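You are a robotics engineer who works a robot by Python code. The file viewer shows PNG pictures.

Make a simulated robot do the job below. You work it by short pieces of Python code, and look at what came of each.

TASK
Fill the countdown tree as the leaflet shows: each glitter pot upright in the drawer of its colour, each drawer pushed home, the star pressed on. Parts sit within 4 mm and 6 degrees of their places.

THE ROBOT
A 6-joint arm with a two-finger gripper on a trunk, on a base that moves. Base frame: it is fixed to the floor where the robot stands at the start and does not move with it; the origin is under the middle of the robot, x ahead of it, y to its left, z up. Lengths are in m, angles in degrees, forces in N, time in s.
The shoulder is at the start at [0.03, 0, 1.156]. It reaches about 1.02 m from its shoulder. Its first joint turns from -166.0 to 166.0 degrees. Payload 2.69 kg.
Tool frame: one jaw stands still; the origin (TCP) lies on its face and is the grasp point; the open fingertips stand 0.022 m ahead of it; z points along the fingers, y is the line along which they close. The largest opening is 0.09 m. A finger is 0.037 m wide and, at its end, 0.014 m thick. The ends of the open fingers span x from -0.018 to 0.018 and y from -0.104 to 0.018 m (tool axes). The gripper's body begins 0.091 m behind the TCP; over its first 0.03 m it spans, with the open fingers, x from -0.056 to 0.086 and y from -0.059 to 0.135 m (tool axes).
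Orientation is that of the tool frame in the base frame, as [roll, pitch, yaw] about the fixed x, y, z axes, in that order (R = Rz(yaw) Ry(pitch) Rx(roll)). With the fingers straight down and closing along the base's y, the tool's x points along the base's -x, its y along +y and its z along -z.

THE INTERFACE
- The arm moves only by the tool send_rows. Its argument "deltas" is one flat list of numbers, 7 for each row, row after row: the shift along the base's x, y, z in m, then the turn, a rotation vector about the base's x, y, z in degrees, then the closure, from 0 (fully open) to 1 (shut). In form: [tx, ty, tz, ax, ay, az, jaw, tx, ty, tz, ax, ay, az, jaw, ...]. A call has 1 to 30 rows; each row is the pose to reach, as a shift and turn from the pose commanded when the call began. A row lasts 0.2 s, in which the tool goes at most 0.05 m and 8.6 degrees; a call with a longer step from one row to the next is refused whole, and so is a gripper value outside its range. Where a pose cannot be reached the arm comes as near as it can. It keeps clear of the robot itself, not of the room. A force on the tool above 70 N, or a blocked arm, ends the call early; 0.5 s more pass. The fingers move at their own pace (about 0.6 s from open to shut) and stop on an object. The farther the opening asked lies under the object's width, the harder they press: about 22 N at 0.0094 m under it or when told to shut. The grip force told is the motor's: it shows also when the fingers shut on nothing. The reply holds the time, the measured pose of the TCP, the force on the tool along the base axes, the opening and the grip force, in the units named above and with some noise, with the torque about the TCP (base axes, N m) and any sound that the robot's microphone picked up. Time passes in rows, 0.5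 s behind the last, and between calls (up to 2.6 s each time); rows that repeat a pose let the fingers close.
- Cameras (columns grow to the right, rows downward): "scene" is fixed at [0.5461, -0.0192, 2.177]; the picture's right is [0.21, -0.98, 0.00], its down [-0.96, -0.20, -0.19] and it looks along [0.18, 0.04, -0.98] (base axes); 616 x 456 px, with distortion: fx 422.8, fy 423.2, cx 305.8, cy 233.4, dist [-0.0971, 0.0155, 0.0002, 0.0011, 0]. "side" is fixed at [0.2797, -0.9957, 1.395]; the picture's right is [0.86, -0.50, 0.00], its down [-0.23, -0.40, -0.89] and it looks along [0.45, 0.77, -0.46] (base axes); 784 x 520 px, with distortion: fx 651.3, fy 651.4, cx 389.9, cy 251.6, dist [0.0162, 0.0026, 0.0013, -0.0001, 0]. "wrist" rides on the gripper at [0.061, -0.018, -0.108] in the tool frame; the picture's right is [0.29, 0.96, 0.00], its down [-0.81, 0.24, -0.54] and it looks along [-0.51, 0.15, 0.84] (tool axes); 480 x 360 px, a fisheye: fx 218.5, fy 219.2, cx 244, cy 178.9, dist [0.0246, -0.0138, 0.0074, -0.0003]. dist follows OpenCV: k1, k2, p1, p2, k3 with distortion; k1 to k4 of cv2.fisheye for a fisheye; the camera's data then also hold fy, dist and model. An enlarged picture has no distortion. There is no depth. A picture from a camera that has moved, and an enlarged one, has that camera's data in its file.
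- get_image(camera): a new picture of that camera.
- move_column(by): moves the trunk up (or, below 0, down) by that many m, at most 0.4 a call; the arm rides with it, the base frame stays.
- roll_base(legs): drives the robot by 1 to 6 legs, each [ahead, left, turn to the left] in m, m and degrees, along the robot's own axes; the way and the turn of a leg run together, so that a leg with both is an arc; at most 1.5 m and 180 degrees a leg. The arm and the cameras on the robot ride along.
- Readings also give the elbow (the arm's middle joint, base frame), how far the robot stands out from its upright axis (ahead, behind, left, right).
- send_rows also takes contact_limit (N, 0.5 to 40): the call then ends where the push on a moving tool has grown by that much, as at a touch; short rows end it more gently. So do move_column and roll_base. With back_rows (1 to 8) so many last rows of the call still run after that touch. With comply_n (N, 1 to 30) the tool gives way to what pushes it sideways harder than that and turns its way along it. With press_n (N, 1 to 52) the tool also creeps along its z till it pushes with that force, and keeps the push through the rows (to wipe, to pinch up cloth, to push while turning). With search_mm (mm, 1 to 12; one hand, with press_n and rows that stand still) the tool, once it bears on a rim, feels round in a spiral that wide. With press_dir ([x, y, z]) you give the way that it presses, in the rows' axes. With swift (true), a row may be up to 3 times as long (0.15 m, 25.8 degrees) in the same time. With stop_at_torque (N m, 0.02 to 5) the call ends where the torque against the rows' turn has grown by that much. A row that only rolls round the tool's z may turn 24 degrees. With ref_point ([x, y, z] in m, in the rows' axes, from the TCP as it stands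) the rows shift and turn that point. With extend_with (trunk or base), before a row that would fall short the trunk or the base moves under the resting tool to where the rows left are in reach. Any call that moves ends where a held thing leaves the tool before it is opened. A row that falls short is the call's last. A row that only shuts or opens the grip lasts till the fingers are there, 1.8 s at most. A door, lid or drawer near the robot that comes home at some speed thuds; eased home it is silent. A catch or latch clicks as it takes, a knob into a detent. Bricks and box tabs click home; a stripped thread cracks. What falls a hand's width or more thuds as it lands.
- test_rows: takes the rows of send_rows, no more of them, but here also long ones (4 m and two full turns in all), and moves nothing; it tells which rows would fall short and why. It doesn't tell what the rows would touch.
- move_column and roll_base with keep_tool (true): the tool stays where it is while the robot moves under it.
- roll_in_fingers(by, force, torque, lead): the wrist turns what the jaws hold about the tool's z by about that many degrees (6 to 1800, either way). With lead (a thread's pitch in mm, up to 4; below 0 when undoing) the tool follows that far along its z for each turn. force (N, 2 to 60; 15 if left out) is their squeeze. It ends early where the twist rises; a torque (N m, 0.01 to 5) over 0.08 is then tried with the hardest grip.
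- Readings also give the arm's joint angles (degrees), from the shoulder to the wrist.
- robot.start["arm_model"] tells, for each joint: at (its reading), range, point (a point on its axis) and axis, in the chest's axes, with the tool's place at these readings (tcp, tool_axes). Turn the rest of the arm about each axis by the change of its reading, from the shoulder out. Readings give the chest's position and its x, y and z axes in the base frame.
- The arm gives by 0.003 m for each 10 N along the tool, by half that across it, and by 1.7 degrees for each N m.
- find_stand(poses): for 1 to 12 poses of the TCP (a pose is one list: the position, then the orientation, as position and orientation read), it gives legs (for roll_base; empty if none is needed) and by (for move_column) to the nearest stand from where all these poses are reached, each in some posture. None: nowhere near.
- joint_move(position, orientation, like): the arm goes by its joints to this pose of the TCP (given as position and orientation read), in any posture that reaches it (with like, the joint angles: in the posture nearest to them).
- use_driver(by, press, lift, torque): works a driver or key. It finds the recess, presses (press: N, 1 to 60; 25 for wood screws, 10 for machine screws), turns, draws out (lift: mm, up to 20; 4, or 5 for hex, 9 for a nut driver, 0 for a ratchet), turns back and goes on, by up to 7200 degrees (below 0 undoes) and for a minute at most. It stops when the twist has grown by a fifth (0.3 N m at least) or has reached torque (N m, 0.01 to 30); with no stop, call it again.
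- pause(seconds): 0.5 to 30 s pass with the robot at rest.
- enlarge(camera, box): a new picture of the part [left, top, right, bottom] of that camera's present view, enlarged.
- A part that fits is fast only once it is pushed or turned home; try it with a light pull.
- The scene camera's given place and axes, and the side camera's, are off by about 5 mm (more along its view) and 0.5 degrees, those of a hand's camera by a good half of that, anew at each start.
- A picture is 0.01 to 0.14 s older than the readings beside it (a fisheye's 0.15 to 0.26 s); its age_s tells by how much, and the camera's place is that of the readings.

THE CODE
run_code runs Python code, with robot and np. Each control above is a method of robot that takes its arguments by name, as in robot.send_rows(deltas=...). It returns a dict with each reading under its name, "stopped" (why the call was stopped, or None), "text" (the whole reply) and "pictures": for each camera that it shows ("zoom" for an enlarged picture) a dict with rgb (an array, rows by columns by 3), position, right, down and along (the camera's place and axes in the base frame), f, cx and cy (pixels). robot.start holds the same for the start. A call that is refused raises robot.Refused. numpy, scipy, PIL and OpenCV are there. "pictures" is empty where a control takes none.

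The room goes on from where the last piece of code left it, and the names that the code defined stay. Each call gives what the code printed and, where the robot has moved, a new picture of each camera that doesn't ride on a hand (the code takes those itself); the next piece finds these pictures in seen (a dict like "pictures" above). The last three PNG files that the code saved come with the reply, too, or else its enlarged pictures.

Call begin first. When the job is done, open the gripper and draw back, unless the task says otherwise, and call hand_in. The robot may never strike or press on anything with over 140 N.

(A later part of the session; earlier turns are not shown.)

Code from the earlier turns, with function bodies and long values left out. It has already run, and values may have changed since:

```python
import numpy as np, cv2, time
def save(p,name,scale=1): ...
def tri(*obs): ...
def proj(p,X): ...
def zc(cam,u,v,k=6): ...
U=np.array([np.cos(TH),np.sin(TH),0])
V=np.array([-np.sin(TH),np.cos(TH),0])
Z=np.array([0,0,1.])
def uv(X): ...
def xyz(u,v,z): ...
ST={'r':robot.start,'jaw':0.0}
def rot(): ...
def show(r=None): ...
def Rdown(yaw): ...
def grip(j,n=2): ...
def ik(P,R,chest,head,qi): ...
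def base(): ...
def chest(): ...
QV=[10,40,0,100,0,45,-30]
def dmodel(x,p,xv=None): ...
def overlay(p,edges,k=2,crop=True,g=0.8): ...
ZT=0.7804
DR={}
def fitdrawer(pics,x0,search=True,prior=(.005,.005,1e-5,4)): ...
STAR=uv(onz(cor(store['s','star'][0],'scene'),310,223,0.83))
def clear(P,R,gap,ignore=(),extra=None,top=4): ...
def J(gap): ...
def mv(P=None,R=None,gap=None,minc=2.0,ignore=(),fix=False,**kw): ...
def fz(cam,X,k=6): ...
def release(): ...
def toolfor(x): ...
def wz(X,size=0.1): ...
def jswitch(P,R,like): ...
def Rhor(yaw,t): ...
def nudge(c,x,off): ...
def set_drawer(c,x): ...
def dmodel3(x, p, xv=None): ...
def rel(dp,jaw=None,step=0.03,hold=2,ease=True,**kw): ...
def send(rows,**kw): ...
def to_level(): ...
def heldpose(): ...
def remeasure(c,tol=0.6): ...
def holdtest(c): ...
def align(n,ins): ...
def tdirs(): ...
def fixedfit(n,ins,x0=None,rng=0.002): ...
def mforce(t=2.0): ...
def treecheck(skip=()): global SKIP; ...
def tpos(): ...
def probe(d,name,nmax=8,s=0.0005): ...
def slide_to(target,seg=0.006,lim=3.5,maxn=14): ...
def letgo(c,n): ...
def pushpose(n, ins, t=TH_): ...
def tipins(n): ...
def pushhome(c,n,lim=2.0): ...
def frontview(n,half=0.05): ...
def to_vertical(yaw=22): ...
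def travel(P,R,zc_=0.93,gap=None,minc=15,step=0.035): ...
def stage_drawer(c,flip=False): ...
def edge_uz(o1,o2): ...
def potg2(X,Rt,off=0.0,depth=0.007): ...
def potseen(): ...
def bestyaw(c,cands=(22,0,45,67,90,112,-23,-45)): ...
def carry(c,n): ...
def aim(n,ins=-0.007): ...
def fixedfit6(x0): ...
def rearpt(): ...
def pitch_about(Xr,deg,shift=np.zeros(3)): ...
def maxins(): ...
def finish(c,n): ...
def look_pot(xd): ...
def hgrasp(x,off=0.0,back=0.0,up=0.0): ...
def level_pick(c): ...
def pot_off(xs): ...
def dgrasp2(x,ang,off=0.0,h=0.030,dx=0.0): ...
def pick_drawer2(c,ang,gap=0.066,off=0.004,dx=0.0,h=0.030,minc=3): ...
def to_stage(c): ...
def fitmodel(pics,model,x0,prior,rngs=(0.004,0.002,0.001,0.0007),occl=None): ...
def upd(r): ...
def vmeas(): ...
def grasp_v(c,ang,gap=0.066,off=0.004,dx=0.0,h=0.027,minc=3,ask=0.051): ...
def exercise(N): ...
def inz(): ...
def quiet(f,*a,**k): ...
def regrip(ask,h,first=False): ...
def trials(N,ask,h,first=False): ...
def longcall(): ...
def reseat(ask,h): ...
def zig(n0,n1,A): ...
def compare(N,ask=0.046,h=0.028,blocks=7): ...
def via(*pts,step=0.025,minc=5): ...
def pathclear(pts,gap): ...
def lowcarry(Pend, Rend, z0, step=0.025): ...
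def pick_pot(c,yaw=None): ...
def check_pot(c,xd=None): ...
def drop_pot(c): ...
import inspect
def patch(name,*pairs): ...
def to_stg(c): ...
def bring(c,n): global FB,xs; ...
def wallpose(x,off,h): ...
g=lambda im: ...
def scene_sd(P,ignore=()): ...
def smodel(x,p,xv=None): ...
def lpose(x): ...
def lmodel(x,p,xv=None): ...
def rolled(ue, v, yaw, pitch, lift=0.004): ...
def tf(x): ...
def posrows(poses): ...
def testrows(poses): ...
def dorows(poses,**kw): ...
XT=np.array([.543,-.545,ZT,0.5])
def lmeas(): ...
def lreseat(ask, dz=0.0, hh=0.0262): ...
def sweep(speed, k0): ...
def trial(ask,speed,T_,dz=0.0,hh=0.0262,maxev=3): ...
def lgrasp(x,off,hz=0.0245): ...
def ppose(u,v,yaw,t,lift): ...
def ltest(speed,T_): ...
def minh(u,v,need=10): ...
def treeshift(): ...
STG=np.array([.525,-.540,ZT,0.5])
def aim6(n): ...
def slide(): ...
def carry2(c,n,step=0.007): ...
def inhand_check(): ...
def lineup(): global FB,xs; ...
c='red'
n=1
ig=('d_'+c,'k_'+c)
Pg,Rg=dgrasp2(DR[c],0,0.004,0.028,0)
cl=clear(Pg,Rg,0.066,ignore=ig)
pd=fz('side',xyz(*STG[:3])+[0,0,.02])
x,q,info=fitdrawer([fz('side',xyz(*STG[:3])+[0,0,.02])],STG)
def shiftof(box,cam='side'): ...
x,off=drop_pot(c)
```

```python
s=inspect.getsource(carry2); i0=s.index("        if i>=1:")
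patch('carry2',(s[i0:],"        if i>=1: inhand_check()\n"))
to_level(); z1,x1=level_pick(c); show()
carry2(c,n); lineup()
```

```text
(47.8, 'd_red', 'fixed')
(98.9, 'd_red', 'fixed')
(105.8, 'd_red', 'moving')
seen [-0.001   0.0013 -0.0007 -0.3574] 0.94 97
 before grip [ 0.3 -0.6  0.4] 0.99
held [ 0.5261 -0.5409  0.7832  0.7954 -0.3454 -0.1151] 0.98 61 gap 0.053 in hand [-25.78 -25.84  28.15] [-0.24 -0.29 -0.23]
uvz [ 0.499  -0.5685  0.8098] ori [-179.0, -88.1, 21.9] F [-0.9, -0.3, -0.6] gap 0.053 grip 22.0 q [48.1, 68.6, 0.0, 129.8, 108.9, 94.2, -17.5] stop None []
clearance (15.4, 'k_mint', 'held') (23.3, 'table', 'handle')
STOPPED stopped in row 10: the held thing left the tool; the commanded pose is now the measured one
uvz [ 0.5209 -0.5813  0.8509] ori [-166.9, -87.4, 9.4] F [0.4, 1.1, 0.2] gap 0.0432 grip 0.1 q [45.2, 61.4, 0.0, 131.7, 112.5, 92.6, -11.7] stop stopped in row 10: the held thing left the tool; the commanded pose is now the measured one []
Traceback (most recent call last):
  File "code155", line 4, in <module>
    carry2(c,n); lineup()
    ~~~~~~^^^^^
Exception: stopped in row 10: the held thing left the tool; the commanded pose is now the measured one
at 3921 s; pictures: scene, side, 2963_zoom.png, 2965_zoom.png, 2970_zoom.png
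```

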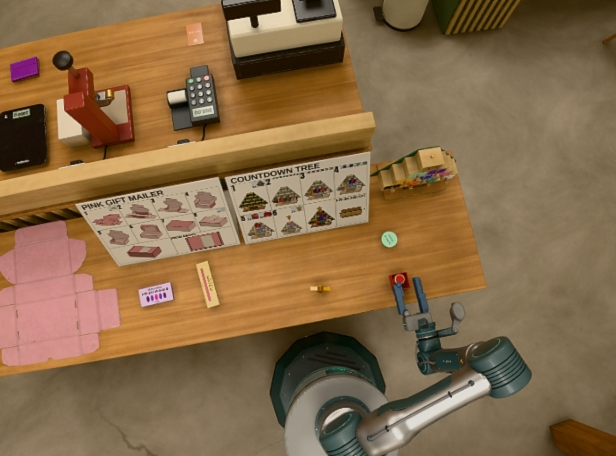

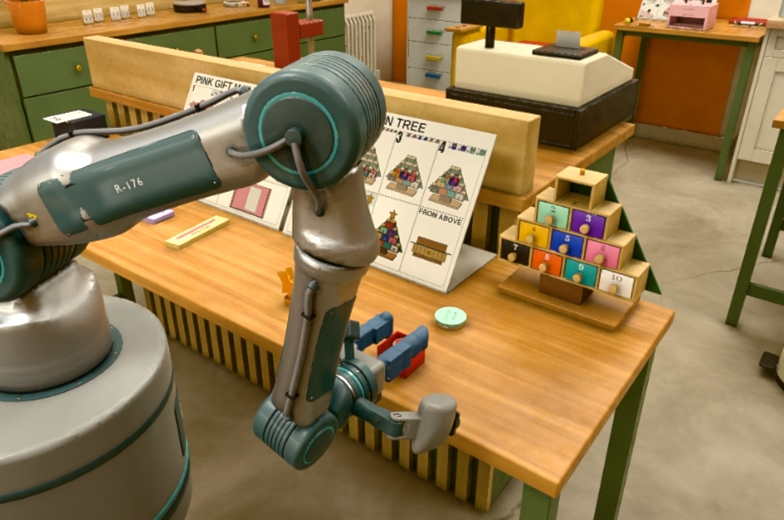

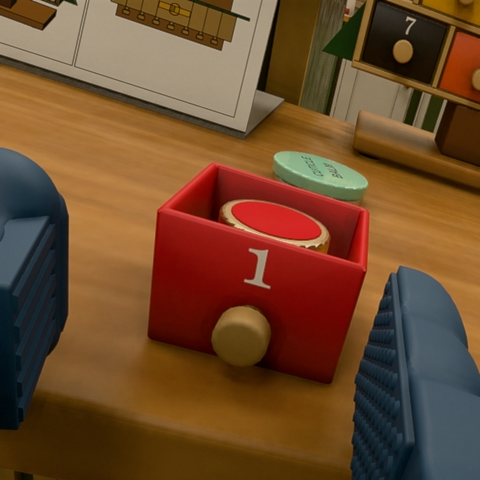

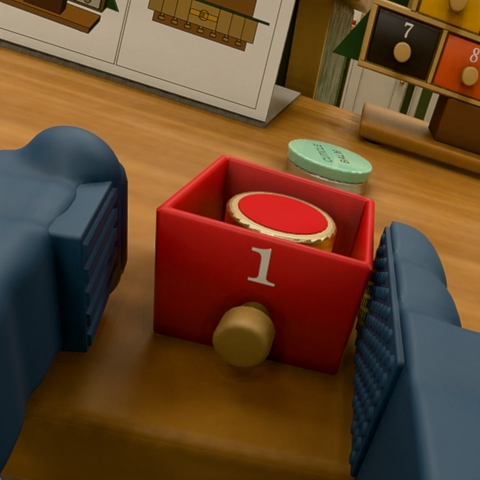

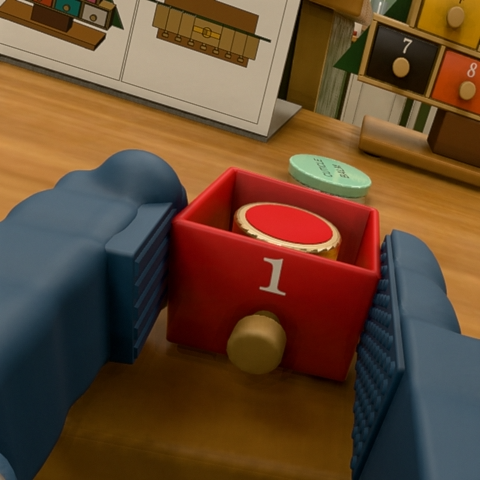

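```python
release(); rel([0,0,0.06],step=0.02)
print(mv(xyz(0.52,-0.66,0.98),gap=0.066,minc=10)); print(mv(xyz(0.54,-0.66,1.03),minc=10)); print(jswitch(xyz(0.54,-0.66,1.03),Rdown(22),QV))
x0=np.array([.548,-.545,ZT,0.]); pd=fz('side',xyz(*x0[:3])+[0,0,0.02],6); best=None
for du in(-.012,-.004,.004,.012):
    for dv in(-.008,0,.008):
        x,q,info=fitmodel([pd],dmodel,x0+[du,dv,0,0],(.005,.005,1e-5,5)); s=q*sum(i[2] for i in info)
        if best is None or s>best[0]: best=(s,x,q)
print(best); DR[c]=best[1]; pot_off(DR[c])
save(overlay(pd,dmodel(DR[c],pd),crop=False),'a.png',0.5)
```

```text
(78.4, 'd_red', 'moving')
(154.5, 'd_red', 'moving')
(105.9, 'd_red', 'moving')
(79.0, array([ 0.5409, -0.5457,  0.7804,  2.1674]), 0.9875)
pot offset [('scene', array([7. , 0.4]), np.float64(13.5), np.float64(0.09)), ('side', array([7.8, 1.2]), np.float64(13.6), np.float64(0.09))]
at 3929 s; pictures: scene, side, a.png
```

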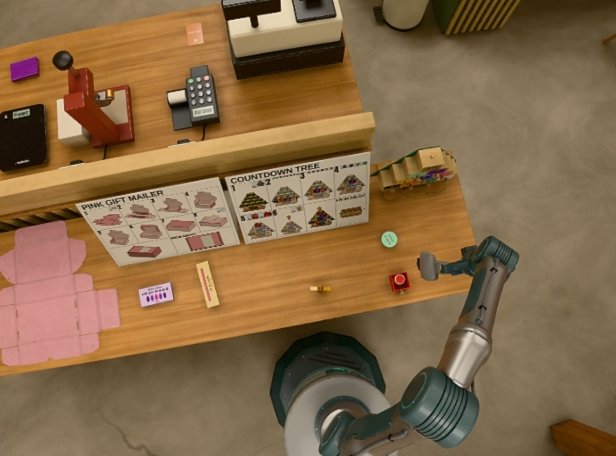

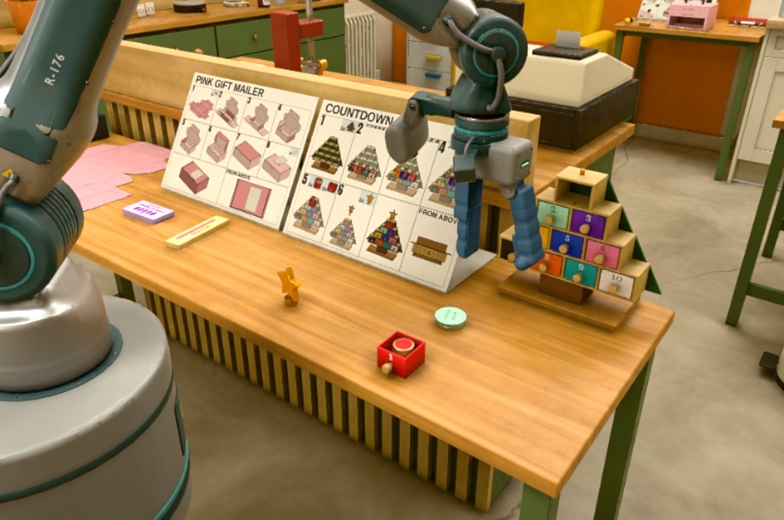

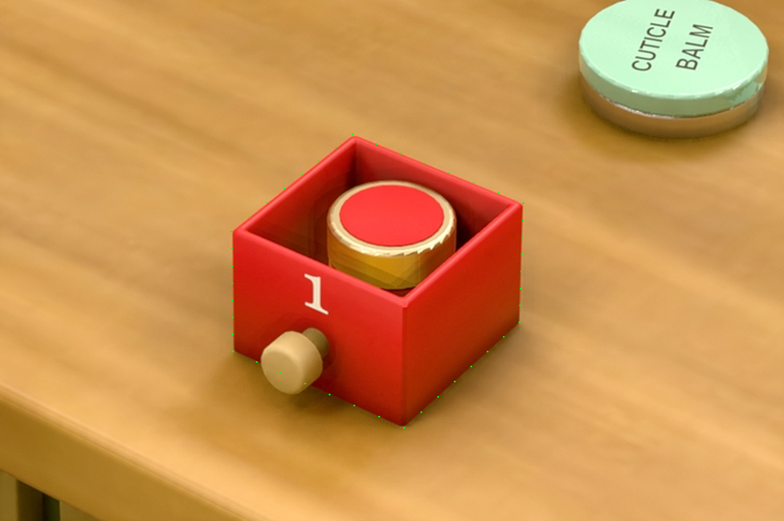

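```python
xd=DR[c]; Rt=Rdown(22+xd[3]); Ph_=xyz(*xd[:3])+Rt.apply([0,0.028,0])+[0,0,0.095]
print(travel(Ph_,Rt,0.93,gap=0.066)); print(mv(Ph_,Rt,step=0.015)); z,x,off=check_pot(c); im0=overlay(z,dmodel(x,z),crop=False)
x=(x+xd)/2; x[2]=ZT
z,x,off=nudge(c,x,off); save(np.hstack([im0,overlay(z,dmodel(x,z),crop=False)]),'a.png',0.6)
xs,q,info=fitdrawer([fz('side',xyz(*xd[:3])+[0,0,0.02])],xd); print(xs,q); DR[c]=xs
```

```text
(90.0, 'd_red', 'fixed')
(35.4, 'd_red', 'fixed')
drawer [ 0.5412 -0.5444  0.7794  2.3451] 0.85 POT OFF (depth,left) [6.6169 0.4083] r 13.41 0.02
(36.1, 'k_red', 'fixed')
tip over floor 0.03400000000000003
uvz [ 0.5439 -0.552   0.8364] ori [-179.6, 0.1, -156.0] F [-0.4, 0.1, 1.0] gap 0.0901 grip 0.1 q [13.1, 34.5, 0.0, 117.6, -0.5, 27.5, -36.3] stop stopped in row 12: the force on the tool changed by as much as was asked; the commanded pose now lies on the row's line, as far along as the tool got []
uvz [ 0.5366 -0.5522  0.8362] ori [-179.7, 0.2, -155.7] F [0.1, 0.1, 0.8] gap 0.0901 grip 0.0 q [13.7, 34.1, 0.0, 118.5, -0.2, 26.9, -37.5] stop None []
drawer [ 0.5409 -0.5462  0.7798  1.8441] 0.77 POT OFF (depth,left) [0.3038 0.3648] r 13.42 0.03
[ 0.5407 -0.5458  0.7804  2.2095] 0.9875
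at 3946 s; pictures: scene, side, a.png
```

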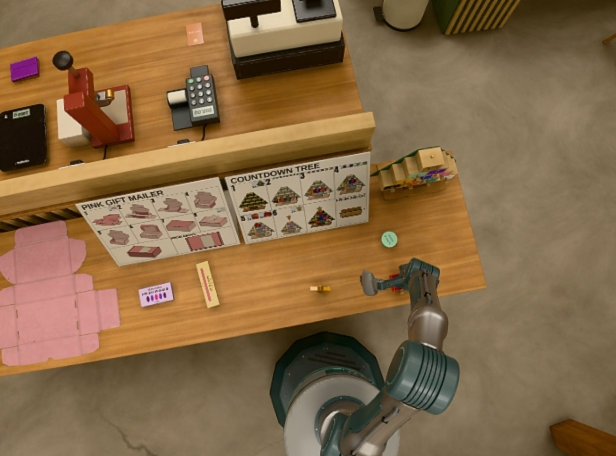

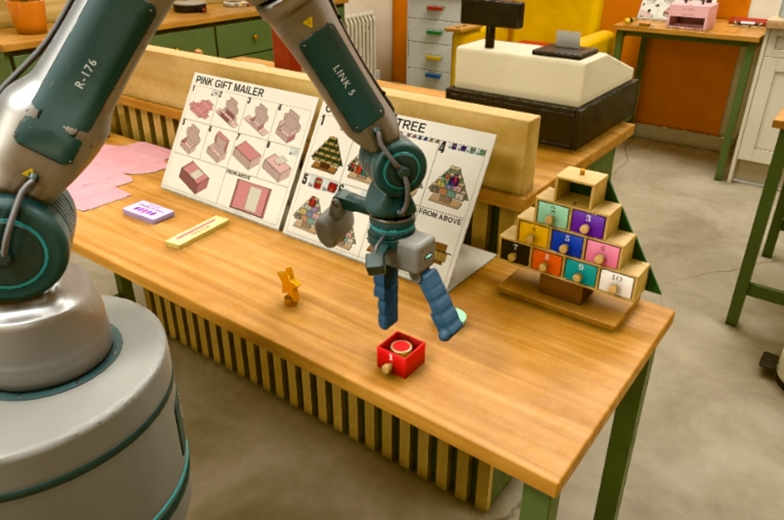

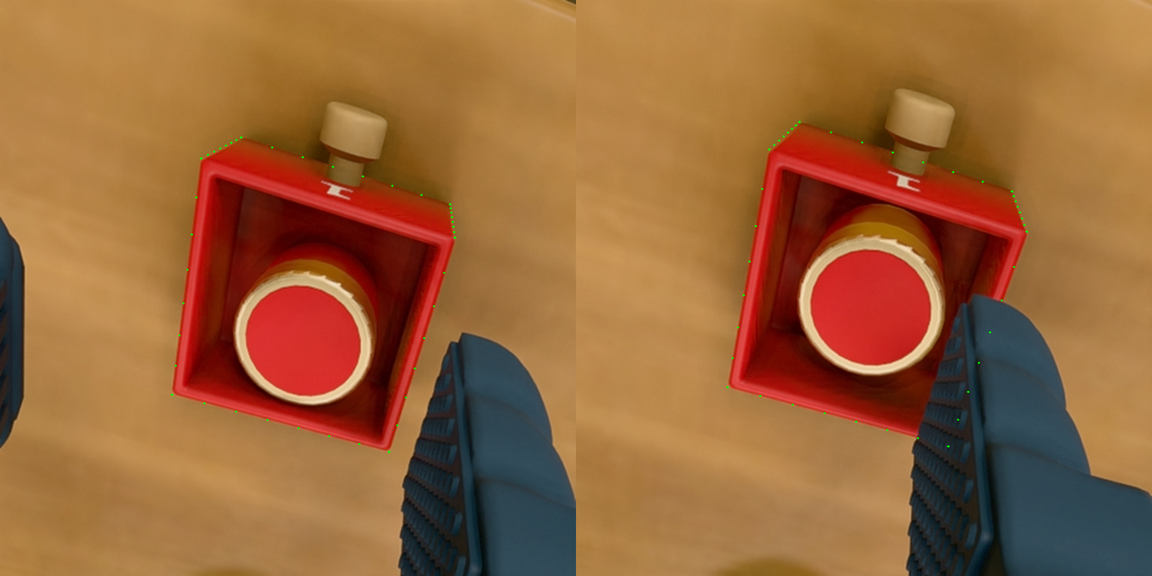

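```python
def burnin(T_,speed=0.045):
    k0=0; t=0; mv(*toolfor(XT+[-0.003,0,0.004,0]),step=0.005,minc=0.5)
    while t<T_:
        A=0.025; w=speed/A*0.2; P,R=toolfor(XT+[-0.003,0,0.004,0]); rows=[]
        for k in range(1,31):
            ph=(k0+k)*w; rows.append((P+V*A*np.sin(ph)+U*0.007*np.sin(ph*1.5)+Z*0.002*(1-np.cos(ph*3.3)),R))
        t0=ST['r']['clock']; r=send(posrows(rows)); k0+=30; t+=r['clock']-t0
        if r['stopped']: raise Exception(r['stopped'])
        try: quiet(inhand_check)
        except Exception: print('at',t); inhand_check()
    z,x=inhand_check(); save(overlay(z,dmodel3(x,z),crop=False),'a.png',0.6); show()
to_level(); z1,x1=level_pick(c); show(); burnin(100)
```

```text
(45.2, 'd_red', 'fixed')
(95.9, 'd_red', 'fixed')
(112.7, 'd_red', 'moving')
seen [-0.0014 -0.0003 -0.0013 -0.5275] 0.95 97
 before grip [-1.6 -3.2  2. ] 0.91
 before grip [ 0.1  0.8 -0.2] 0.97
held [ 0.5407 -0.547   0.7821  2.0556 -0.2758 -0.1129] 0.97 60 gap 0.0531 in hand [-25.74 -25.69  26.68] [-0.29 -0.58 -0.36]
uvz [ 0.5167 -0.5755  0.8096] ori [-173.0, -87.7, 17.2] F [0.0, 0.2, -0.6] gap 0.0531 grip 21.8 q [46.0, 67.9, 0.0, 127.6, 109.9, 93.1, -14.4] stop None []
in hand [58, 58] 0.97 [ 0.1 -0.1 -0.2] 0.26
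uvz [ 0.5228 -0.5709  0.8145] ori [-175.0, -87.2, 18.1] F [0.4, 0.1, -0.8] gap 0.0531 grip 21.2 q [44.4, 67.2, 0.0, 129.1, 112.7, 93.7, -14.9] stop None []
at 4069 s; pictures: scene, side, a.png
```

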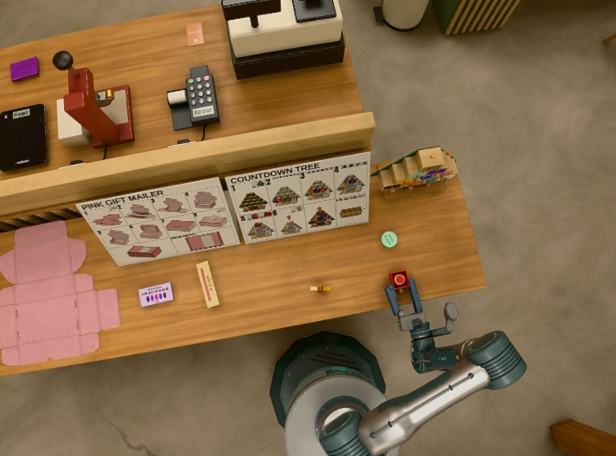

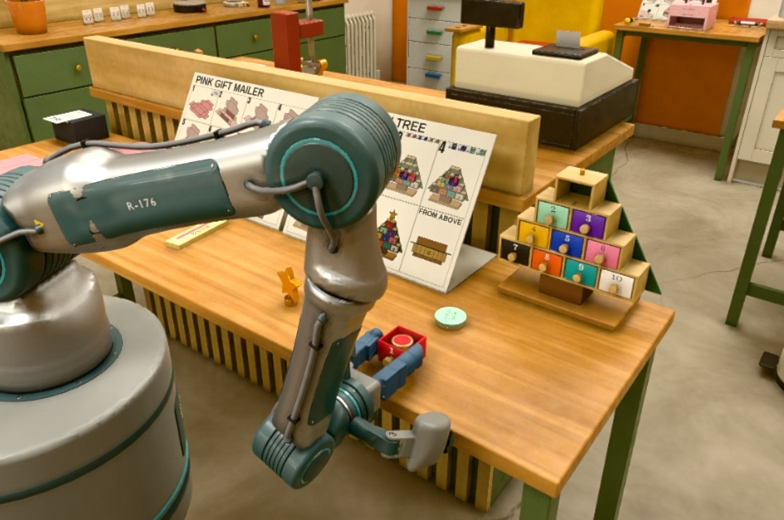

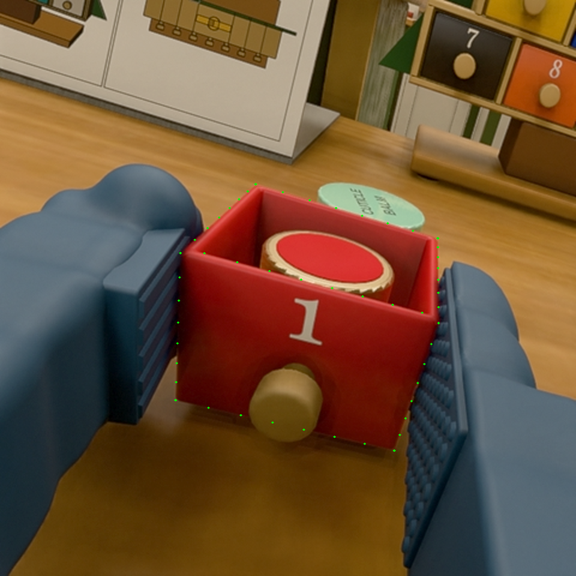

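```python
carry2(c,n); lineup()
```

```text
clearance (15.4, 'k_mint', 'held') (23.5, 'table', 'handle')
in hand [58, 58] 1.0 [ 0.2 -0.1 -0.1] 0.14
in hand [58, 58] 0.98 [ 0.2 -0.  -0. ] 0.12
in hand [58, 58] 1.0 [ 0.3 -0.1 -0.3] 0.23
in hand [58, 59] 1.0 [ 0.3 -0.1 -0.3] 0.22
fixed cams [ 0.8107 -0.6641  0.9773  0.269   0.1412 -0.3392] 0.86 rear bottom edge (in,left,up) [-6.98  1.61  1.84]
fixed cams [ 0.8105 -0.6652  0.9766  0.2693  0.1659 -0.3398] 0.86 rear bottom edge (in,left,up) [-7.12  0.48  1.08]
in hand [57, 58] 1.0 [ 0.3 -0.1 -0.3] 0.19
pot offset [('scene', array([ 0.4, -0.1]), np.float64(13.5), np.float64(0.06)), ('side', array([2.5, 1.2]), np.float64(13.0), np.float64(0.32))]
[ 0.8105 -0.6652  0.9766  0.2693  0.1659 -0.3398] [-0.0071  0.0005  0.0011] 0.029353556606184328 [-7.58 -0.44  1.56 -0.33  0.12 -0.36] [ 0.04  0.32 -0.37]
at 4090 s; pictures: scene, side, b.png, a.png
```

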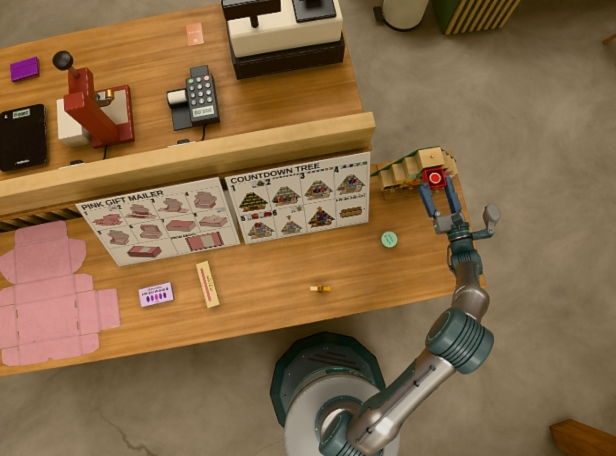

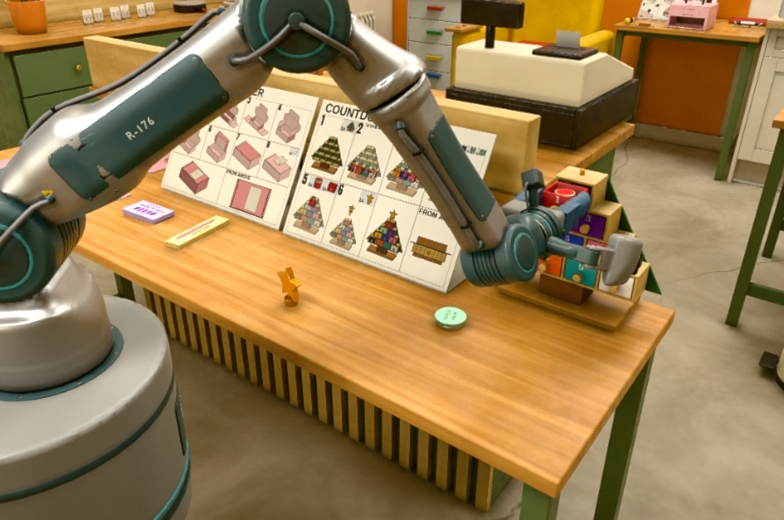

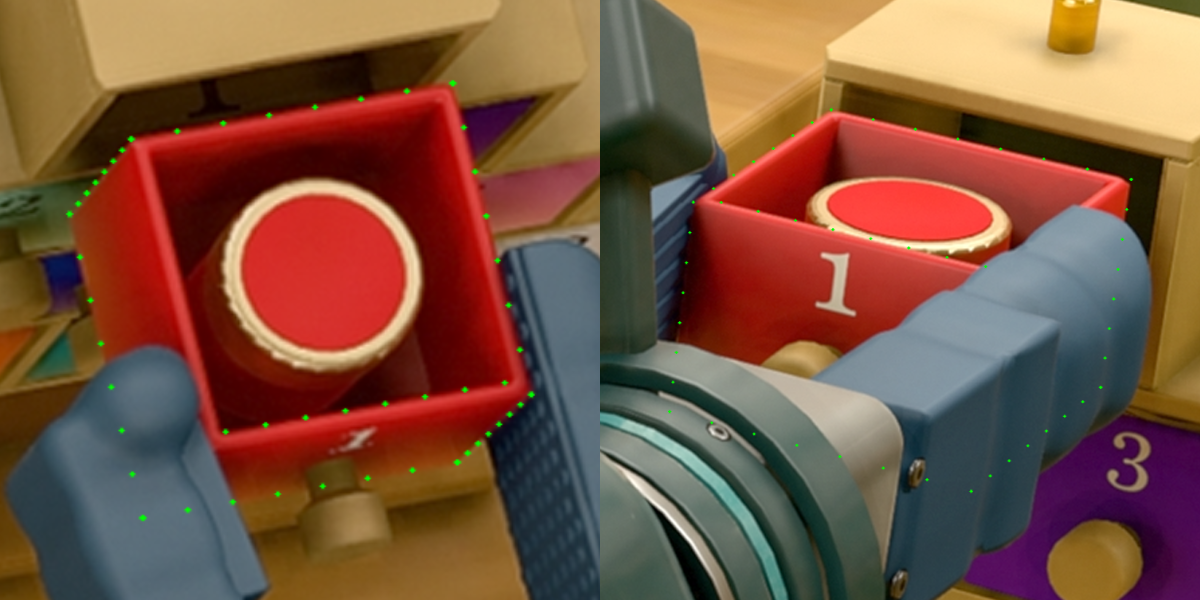

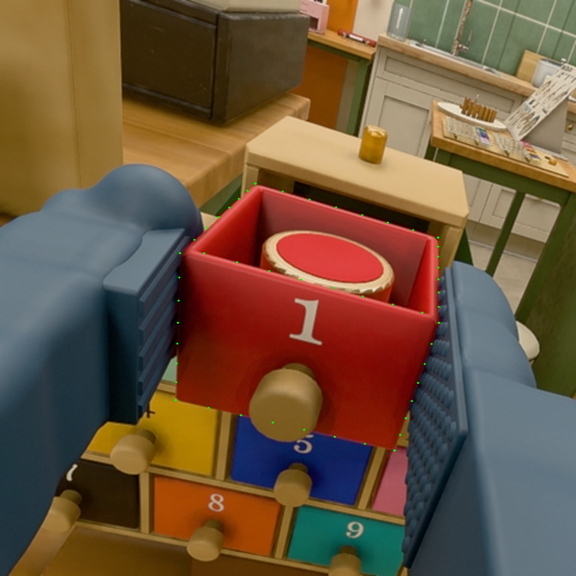

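```python
slide()
```

```text
[-0.76 -1.21  1.56 -0.33  0.12 -0.36] [ 0.08 -0.49  0.18] 0.0531 
[ 7.09 -0.7   1.11 -0.53  0.02 -0.35] [-0.17 -1.1   0.03] 0.0531 
[13.7  -0.28  0.81 -0.43  0.02 -0.37] [-0.14 -0.06  0.3 ] 0.0531 
[21.4  -0.62  1.71 -0.33  0.02 -0.37] [-0.04 -0.64 -0.29] 0.0531 
[25.6  -2.31  1.23 -0.23  0.02 -0.31] [0.26 0.63 0.13] 0.0531 
uvz [ 0.8191 -0.6918  1.0032] ori [178.7, -87.4, 23.8] F [-0.3, 0.4, -0.3] gap 0.0531 grip 22.3 q [22.5, 51.6, 0.0, 92.5, 128.0, 63.2, 27.3] stop None []
tree top shift px [ 0.4705 -0.4452]
at 4107 s; pictures: scene, side, a.png, b.png
```

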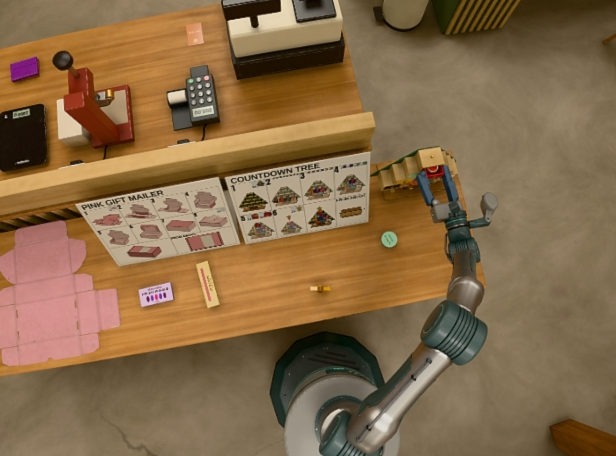

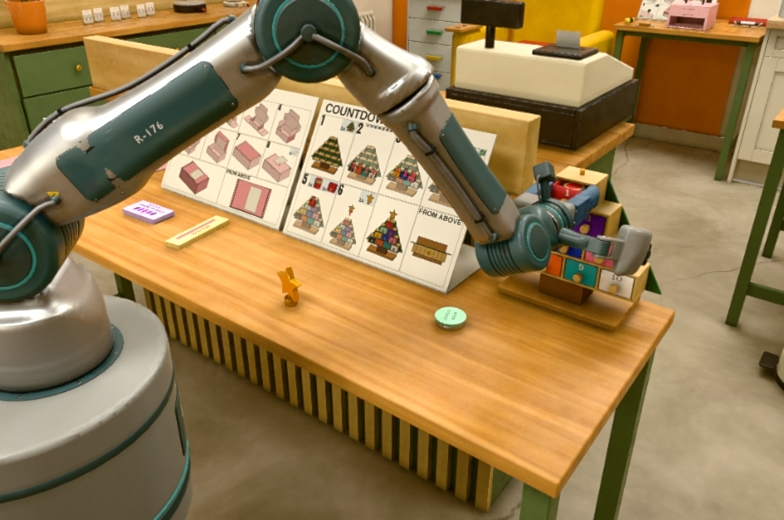

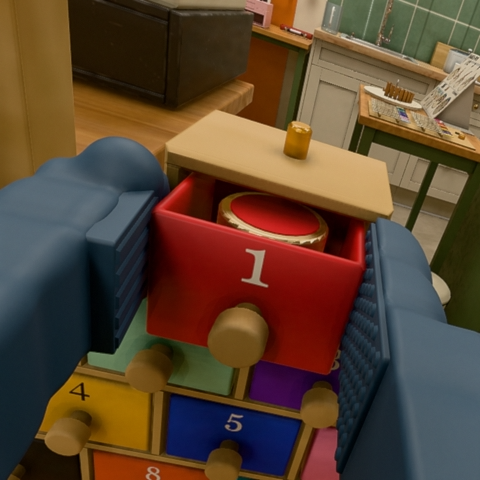

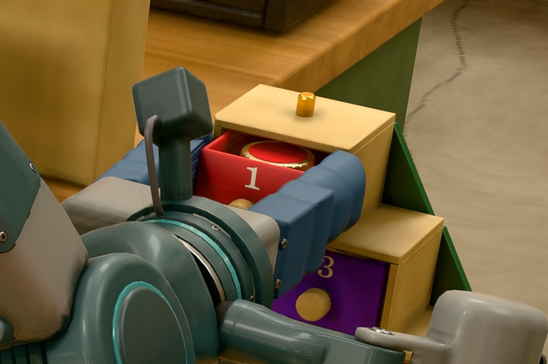

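```python
patch('pushhome',("d=0.0565-tipins(n)","d=0.0558-tipins(n)"))
finish(c,n); treeshift()
```

```text
fixed cams: drawer vs plan [-0.505  -0.0029 -1.516  -0.5755] 0.61
ins 26.2
first push to 50.7 [ 0.05 -0.02  0.68] None
second push to 54.4 [-0.15 -0.49  0.29] stopped in row 18: the force on the tool changed by as much as was asked; the commanded pose now lies on the row's line, as far along as the tool got
tree moved by [ 0.3945 -0.6775  0.9907  0.0952] 0.5
tree top shift px [ 0.1242 -0.0864]
at 4126 s; pictures: scene, side, a.png, b.png
```

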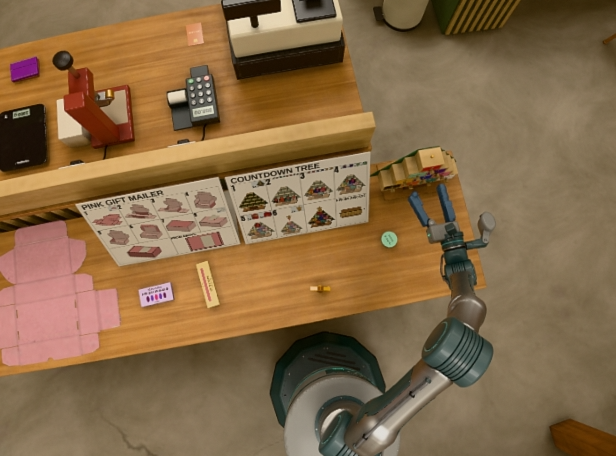

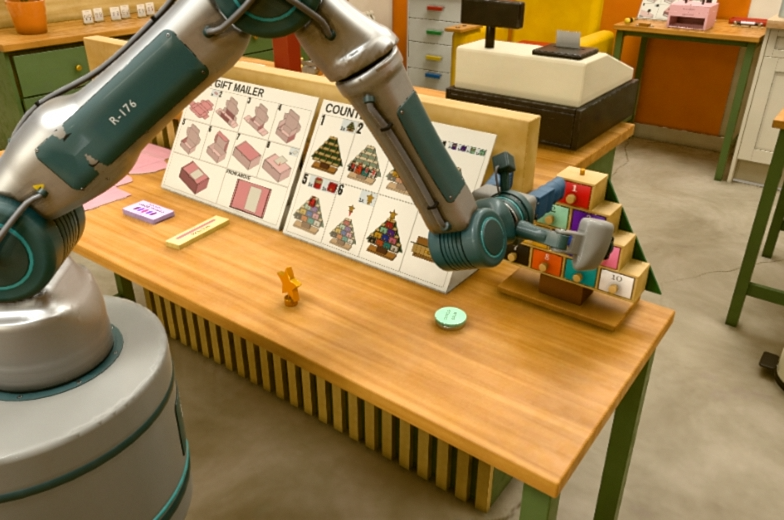

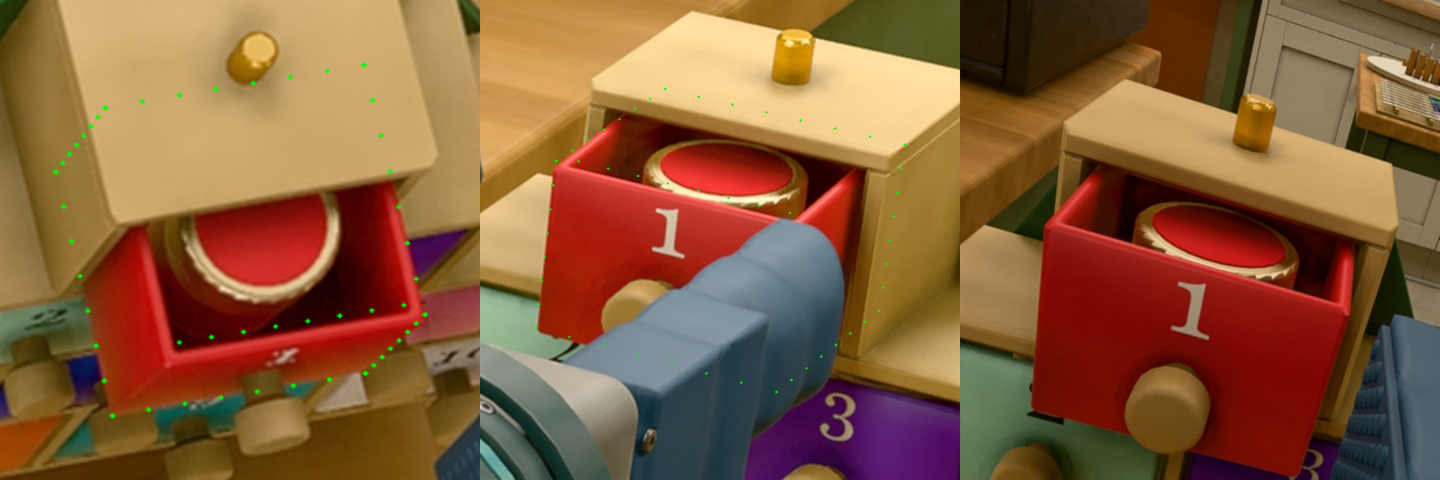

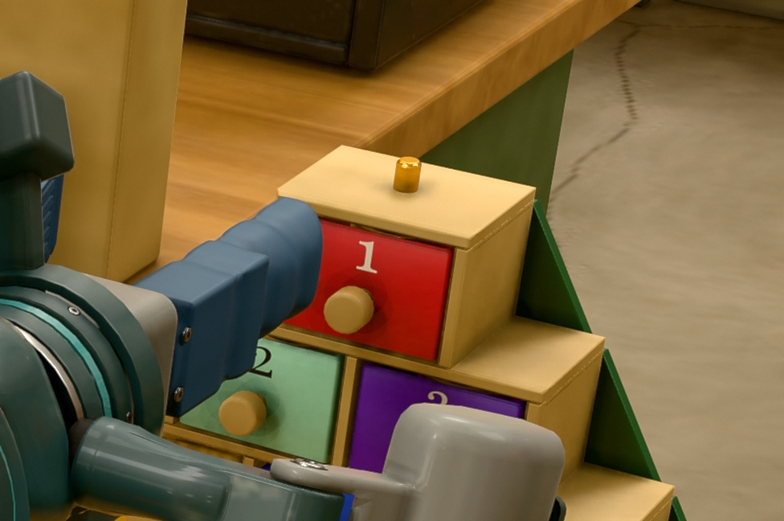

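```python
PEG0=xyz(.845,-.6655,1.022)
zp1=wz(PEG0,0.10)
to_vertical()
print(mv(xyz(0.56,-0.70,0.96),minc=20))
a=zc('side',345,220,6); b=zc('side',387,235,6); d=zc('side',430,245,6)
cut=lambda p: p['rgb'][:,170:614]
save(np.hstack([cut(a),cut(b),cut(d)]),'a.png')
SX=xyz(STAR[0],STAR[1],ZT+0.035); ss=fz('scene',SX,6); sd_=fz('side',SX,6); pgs=fz('scene',PEG0,6); pgd=fz('side',PEG0,6)
def crop(p,X,h,k):
    c_=proj(p,X)[0]; return cv2.warpAffine(p['rgb'],np.array([[k,0,h-c_[0]*k],[0,k,h-c_[1]*k]]),(2*h,2*h),flags=cv2.INTER_CUBIC)
save(np.hstack([crop(ss,SX,350,4),crop(sd_,SX,350,2.4)]),'b.png')
save(np.hstack([crop(pgs,PEG0,300,3.5),crop(pgd,PEG0,300,2.2),cv2.resize(zp1['rgb'],(600,600))]),'c.png',0.85)
```

```text
(60.6, 'k_red', 'fixed')
(108.7, 'k_red', 'fixed')
(142.6, 'table', 'moving')
(157.6, 'table', 'fixed')
at 4135 s; pictures: scene, side, a.png, b.png, c.png
```

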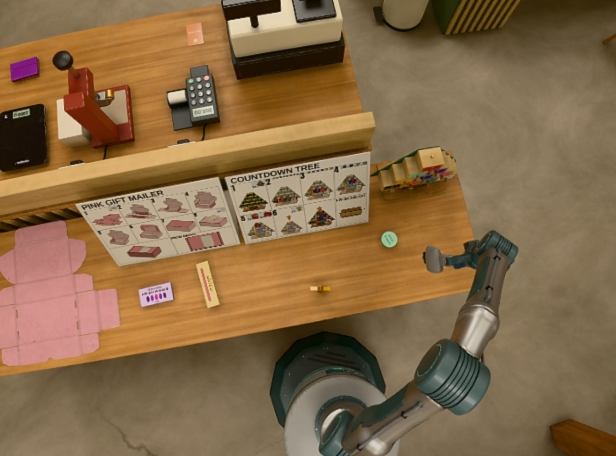

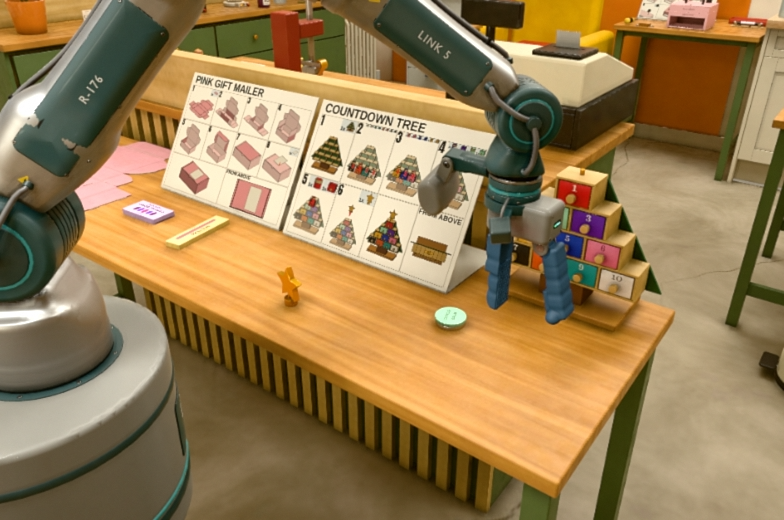

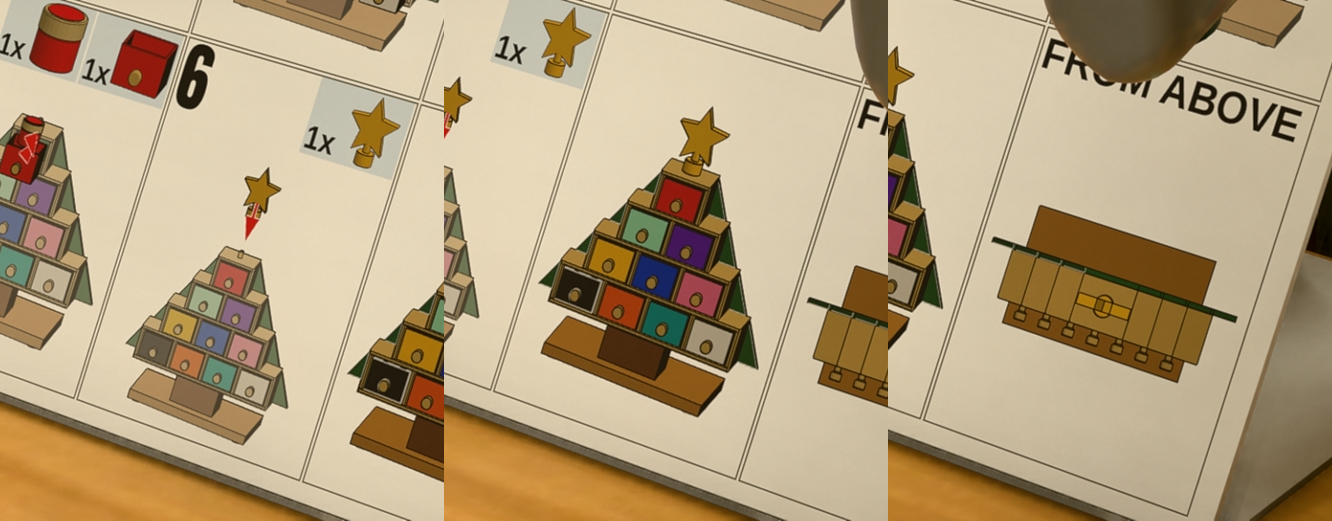

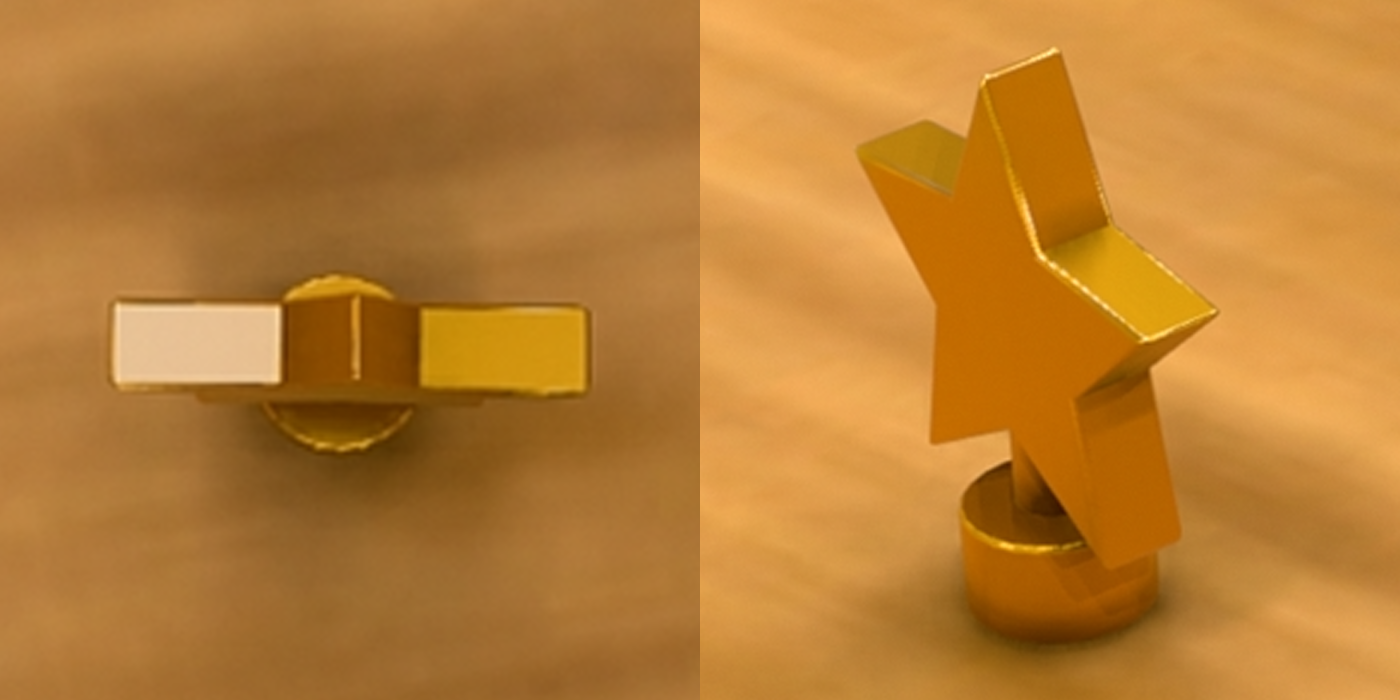

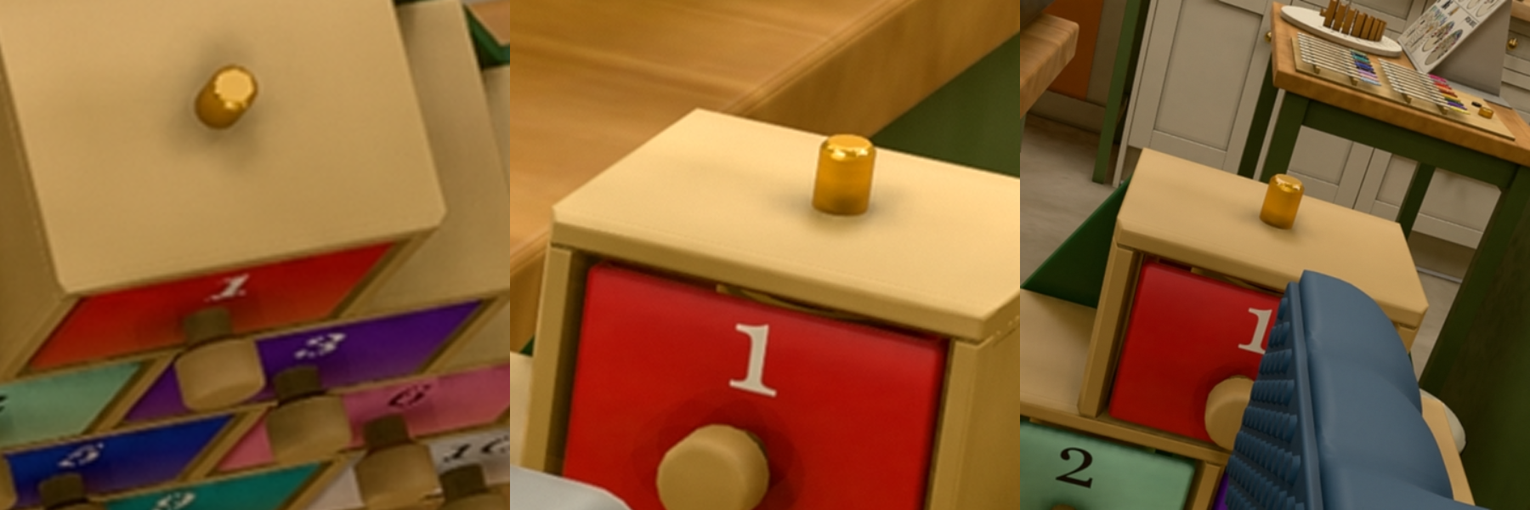

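```python
def unc(p,X,h,k,px): c_=proj(p,X)[0]; return (p,)+tuple((np.array(px,float)-h)/k+c_)
Xt,e=tri(unc(pgs,PEG0,300,3.5,np.array([234,87])/.85),unc(pgd,PEG0,300,2.2,np.array([338,144])/.85)); print('peg top',uv(Xt),e)
# roof corners
for a_,b_ in(((63,293),(43,209)),((444,212),(472,311))):
    X_,e=tri(unc(pgs,PEG0,300,3.5,np.array(a_)/.85),unc(pgd,PEG0,300,2.2,np.array(b_)/.85)); print('roof corner',uv(X_),e)
# star points
S=lambda px:unc(ss,SX,350,4,px); D=lambda px:unc(sd_,SX,350,2.4,np.array(px)-[700,0])
for nm,a_,b_ in(('top front',(357,383),(982,76)),('top back',(356,295),(1057,47)),('left front',(108,389),(856,150)),('left back',(109,298),(928,120)),('right front',(590,396),(1143,345)),('right back',(591,304),(1220,312))):
    X_,e=tri(S(a_),D(b_)); print(nm,uv(X_),np.round(e,4))
def cylmodel(x,p,xv=None,r=None,h=None,top=True,bottom=True):
    # x: u,v,z of the bottom centre, radius, height
    X=xyz(*x[:3]); Xv=xyz(*(x if xv is None else xv)[:3]); r=x[3] if r is None else r; h=x[4] if h is None else h
    c_=p['position']-Xv; ph=np.arctan2(c_[1],c_[0]); E=[]
    pt=lambda z_,r_,t: X+np.array([r_*np.cos(t),r_*np.sin(t),z_])
    for s in(-1,1):
        t=ph+s*np.arccos(r/np.hypot(*c_[:2])); E.append((pt(0.001,r,t),pt(h-0.001,r,t),'s%d'%s))
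    ts=np.linspace(-1.2,1.2,5)
    for i in range(4):
        if bottom: E.append((pt(0,r,ph+ts[i]),pt(0,r,ph+ts[i+1]),'b%d'%i))
        if top: E.append((pt(h,r-0.0005,ph+np.pi+ts[i]),pt(h,r-0.0005,ph+np.pi+ts[i+1]),'t%d'%i))
    return E
x0=np.r_[uv(Xt)[:2],uv(Xt)[2]-0.0105,0.004,0.0105]
PG,q,info=fitmodel([pgs,pgd],cylmodel,x0,[.002,.002,.002,.0005,.002],rngs=(0.0012,0.0008,0.0006)); print(PG,q)
save(np.hstack([overlay(p,cylmodel(PG,p),k=4,crop=500) for p in(pgs,pgd)]),'a.png')
```

```text
peg top [ 0.8717 -0.6653  1.0311] [6.269602238904613e-05, 6.269602238904594e-05]
roof corner [ 0.8444 -0.6328  1.0215] [0.000413052899569612, 0.00041305289956996216]
roof corner [ 0.8467 -0.6981  1.0211] [0.0008180636258237076, 0.0008180636258239234]
top front [ 0.5565 -0.2837  0.856 ] [0.0001 0.0001]
top back [ 0.5676 -0.2855  0.8558] [0.0001 0.0001]
left front [ 0.5628 -0.2521  0.8321] [0.0005 0.0005]
left back [ 0.5742 -0.254   0.8321] [0.0001 0.0001]
right front [ 0.5504 -0.315   0.8325] [0. 0.]
right back [ 0.562  -0.317   0.8326] [0.0005 0.0005]
[ 0.8718 -0.6654  1.0206  0.0039  0.0105] 1.0
at 4135 s; pictures: a.png
```

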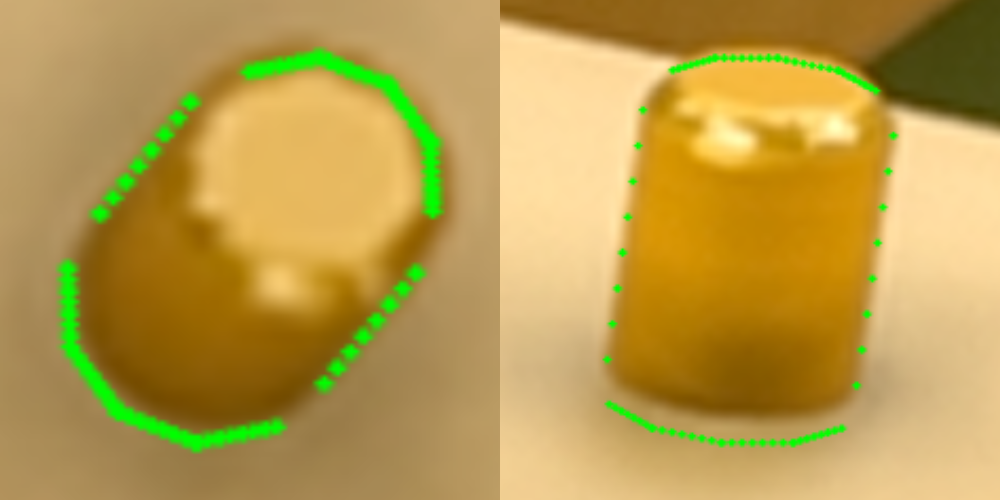

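```python
print(base(),uv(chest()))
PEG=np.array([.8718,-.6654,1.0217]); ST0=np.array([.5622,-.2846,ZT,-11.0])
for bu,bv,cz in((.125,-.267,1.076),(.14,-.50,1.076),(.14,-.56,1.076),(.14,-.56,1.15),(.15,-.60,1.15)):
    ch=chest()+(bu-base()[0])*U+(bv-base()[1])*V if False else chest()+(bu-.125)*U+(bv+.267)*V; ch[2]=cz
    o=[]
    for P,R in((xyz(ST0[0]-.006,ST0[1],ZT+.05),Rdown(101)),(xyz(PEG[0]-.006,PEG[1],PEG[2]+.05),Rdown(112.5)),(xyz(PEG[0]-.006,PEG[1],PEG[2]+.11),Rdown(112.5))):
        q,e=ik(P,R,ch,base()[2],[0,40,0,80,0,60,-90]); o.append((np.round(q).astype(int).tolist(),round(e,4)))
    print(bu,bv,cz,o)
```

```text
[ 0.2157 -0.2007  0.2   ] [ 0.1278 -0.2705  1.0775]
0.125 -0.267 1.076 [([-21, 30, 0, 130, 0, 20, -80], np.float64(0.0)), ([7, 68, 0, 12, 0, 95, -119], np.float64(0.0466)), ([7, 64, 0, 12, 0, 97, -119], np.float64(0.0616))]
0.14 -0.5 1.076 [([-52, 34, 0, 122, 0, 25, -49], np.float64(0.0)), ([-9, 50, 0, 45, 0, 85, -103], np.float64(0.0)), ([-9, 52, 0, 32, 0, 96, -103], np.float64(0.0))]
0.14 -0.56 1.076 [([-58, 36, 0, 116, 0, 28, -43], np.float64(0.0)), ([-14, 48, 0, 50, 0, 82, -98], np.float64(0.0)), ([-14, 49, 0, 39, 0, 92, -98], np.float64(0.0))]
0.14 -0.56 1.15 [([-58, 46, 0, 114, 0, 20, -43], np.float64(0.0)), ([-14, 50, 0, 58, 0, 73, -98], np.float64(0.0)), ([-14, 48, 0, 52, 0, 80, -98], np.float64(0.0))]
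0.15 -0.6 1.15 [([-63, 47, 0, 111, -180, -22, 142], np.float64(0.0)), ([-17, 47, 0, 63, 0, 70, -95], np.float64(0.0)), ([-17, 45, 0, 57, 0, 78, -95], np.float64(0.0))]
at 4135 s; pictures: none, as the robot has not moved
```

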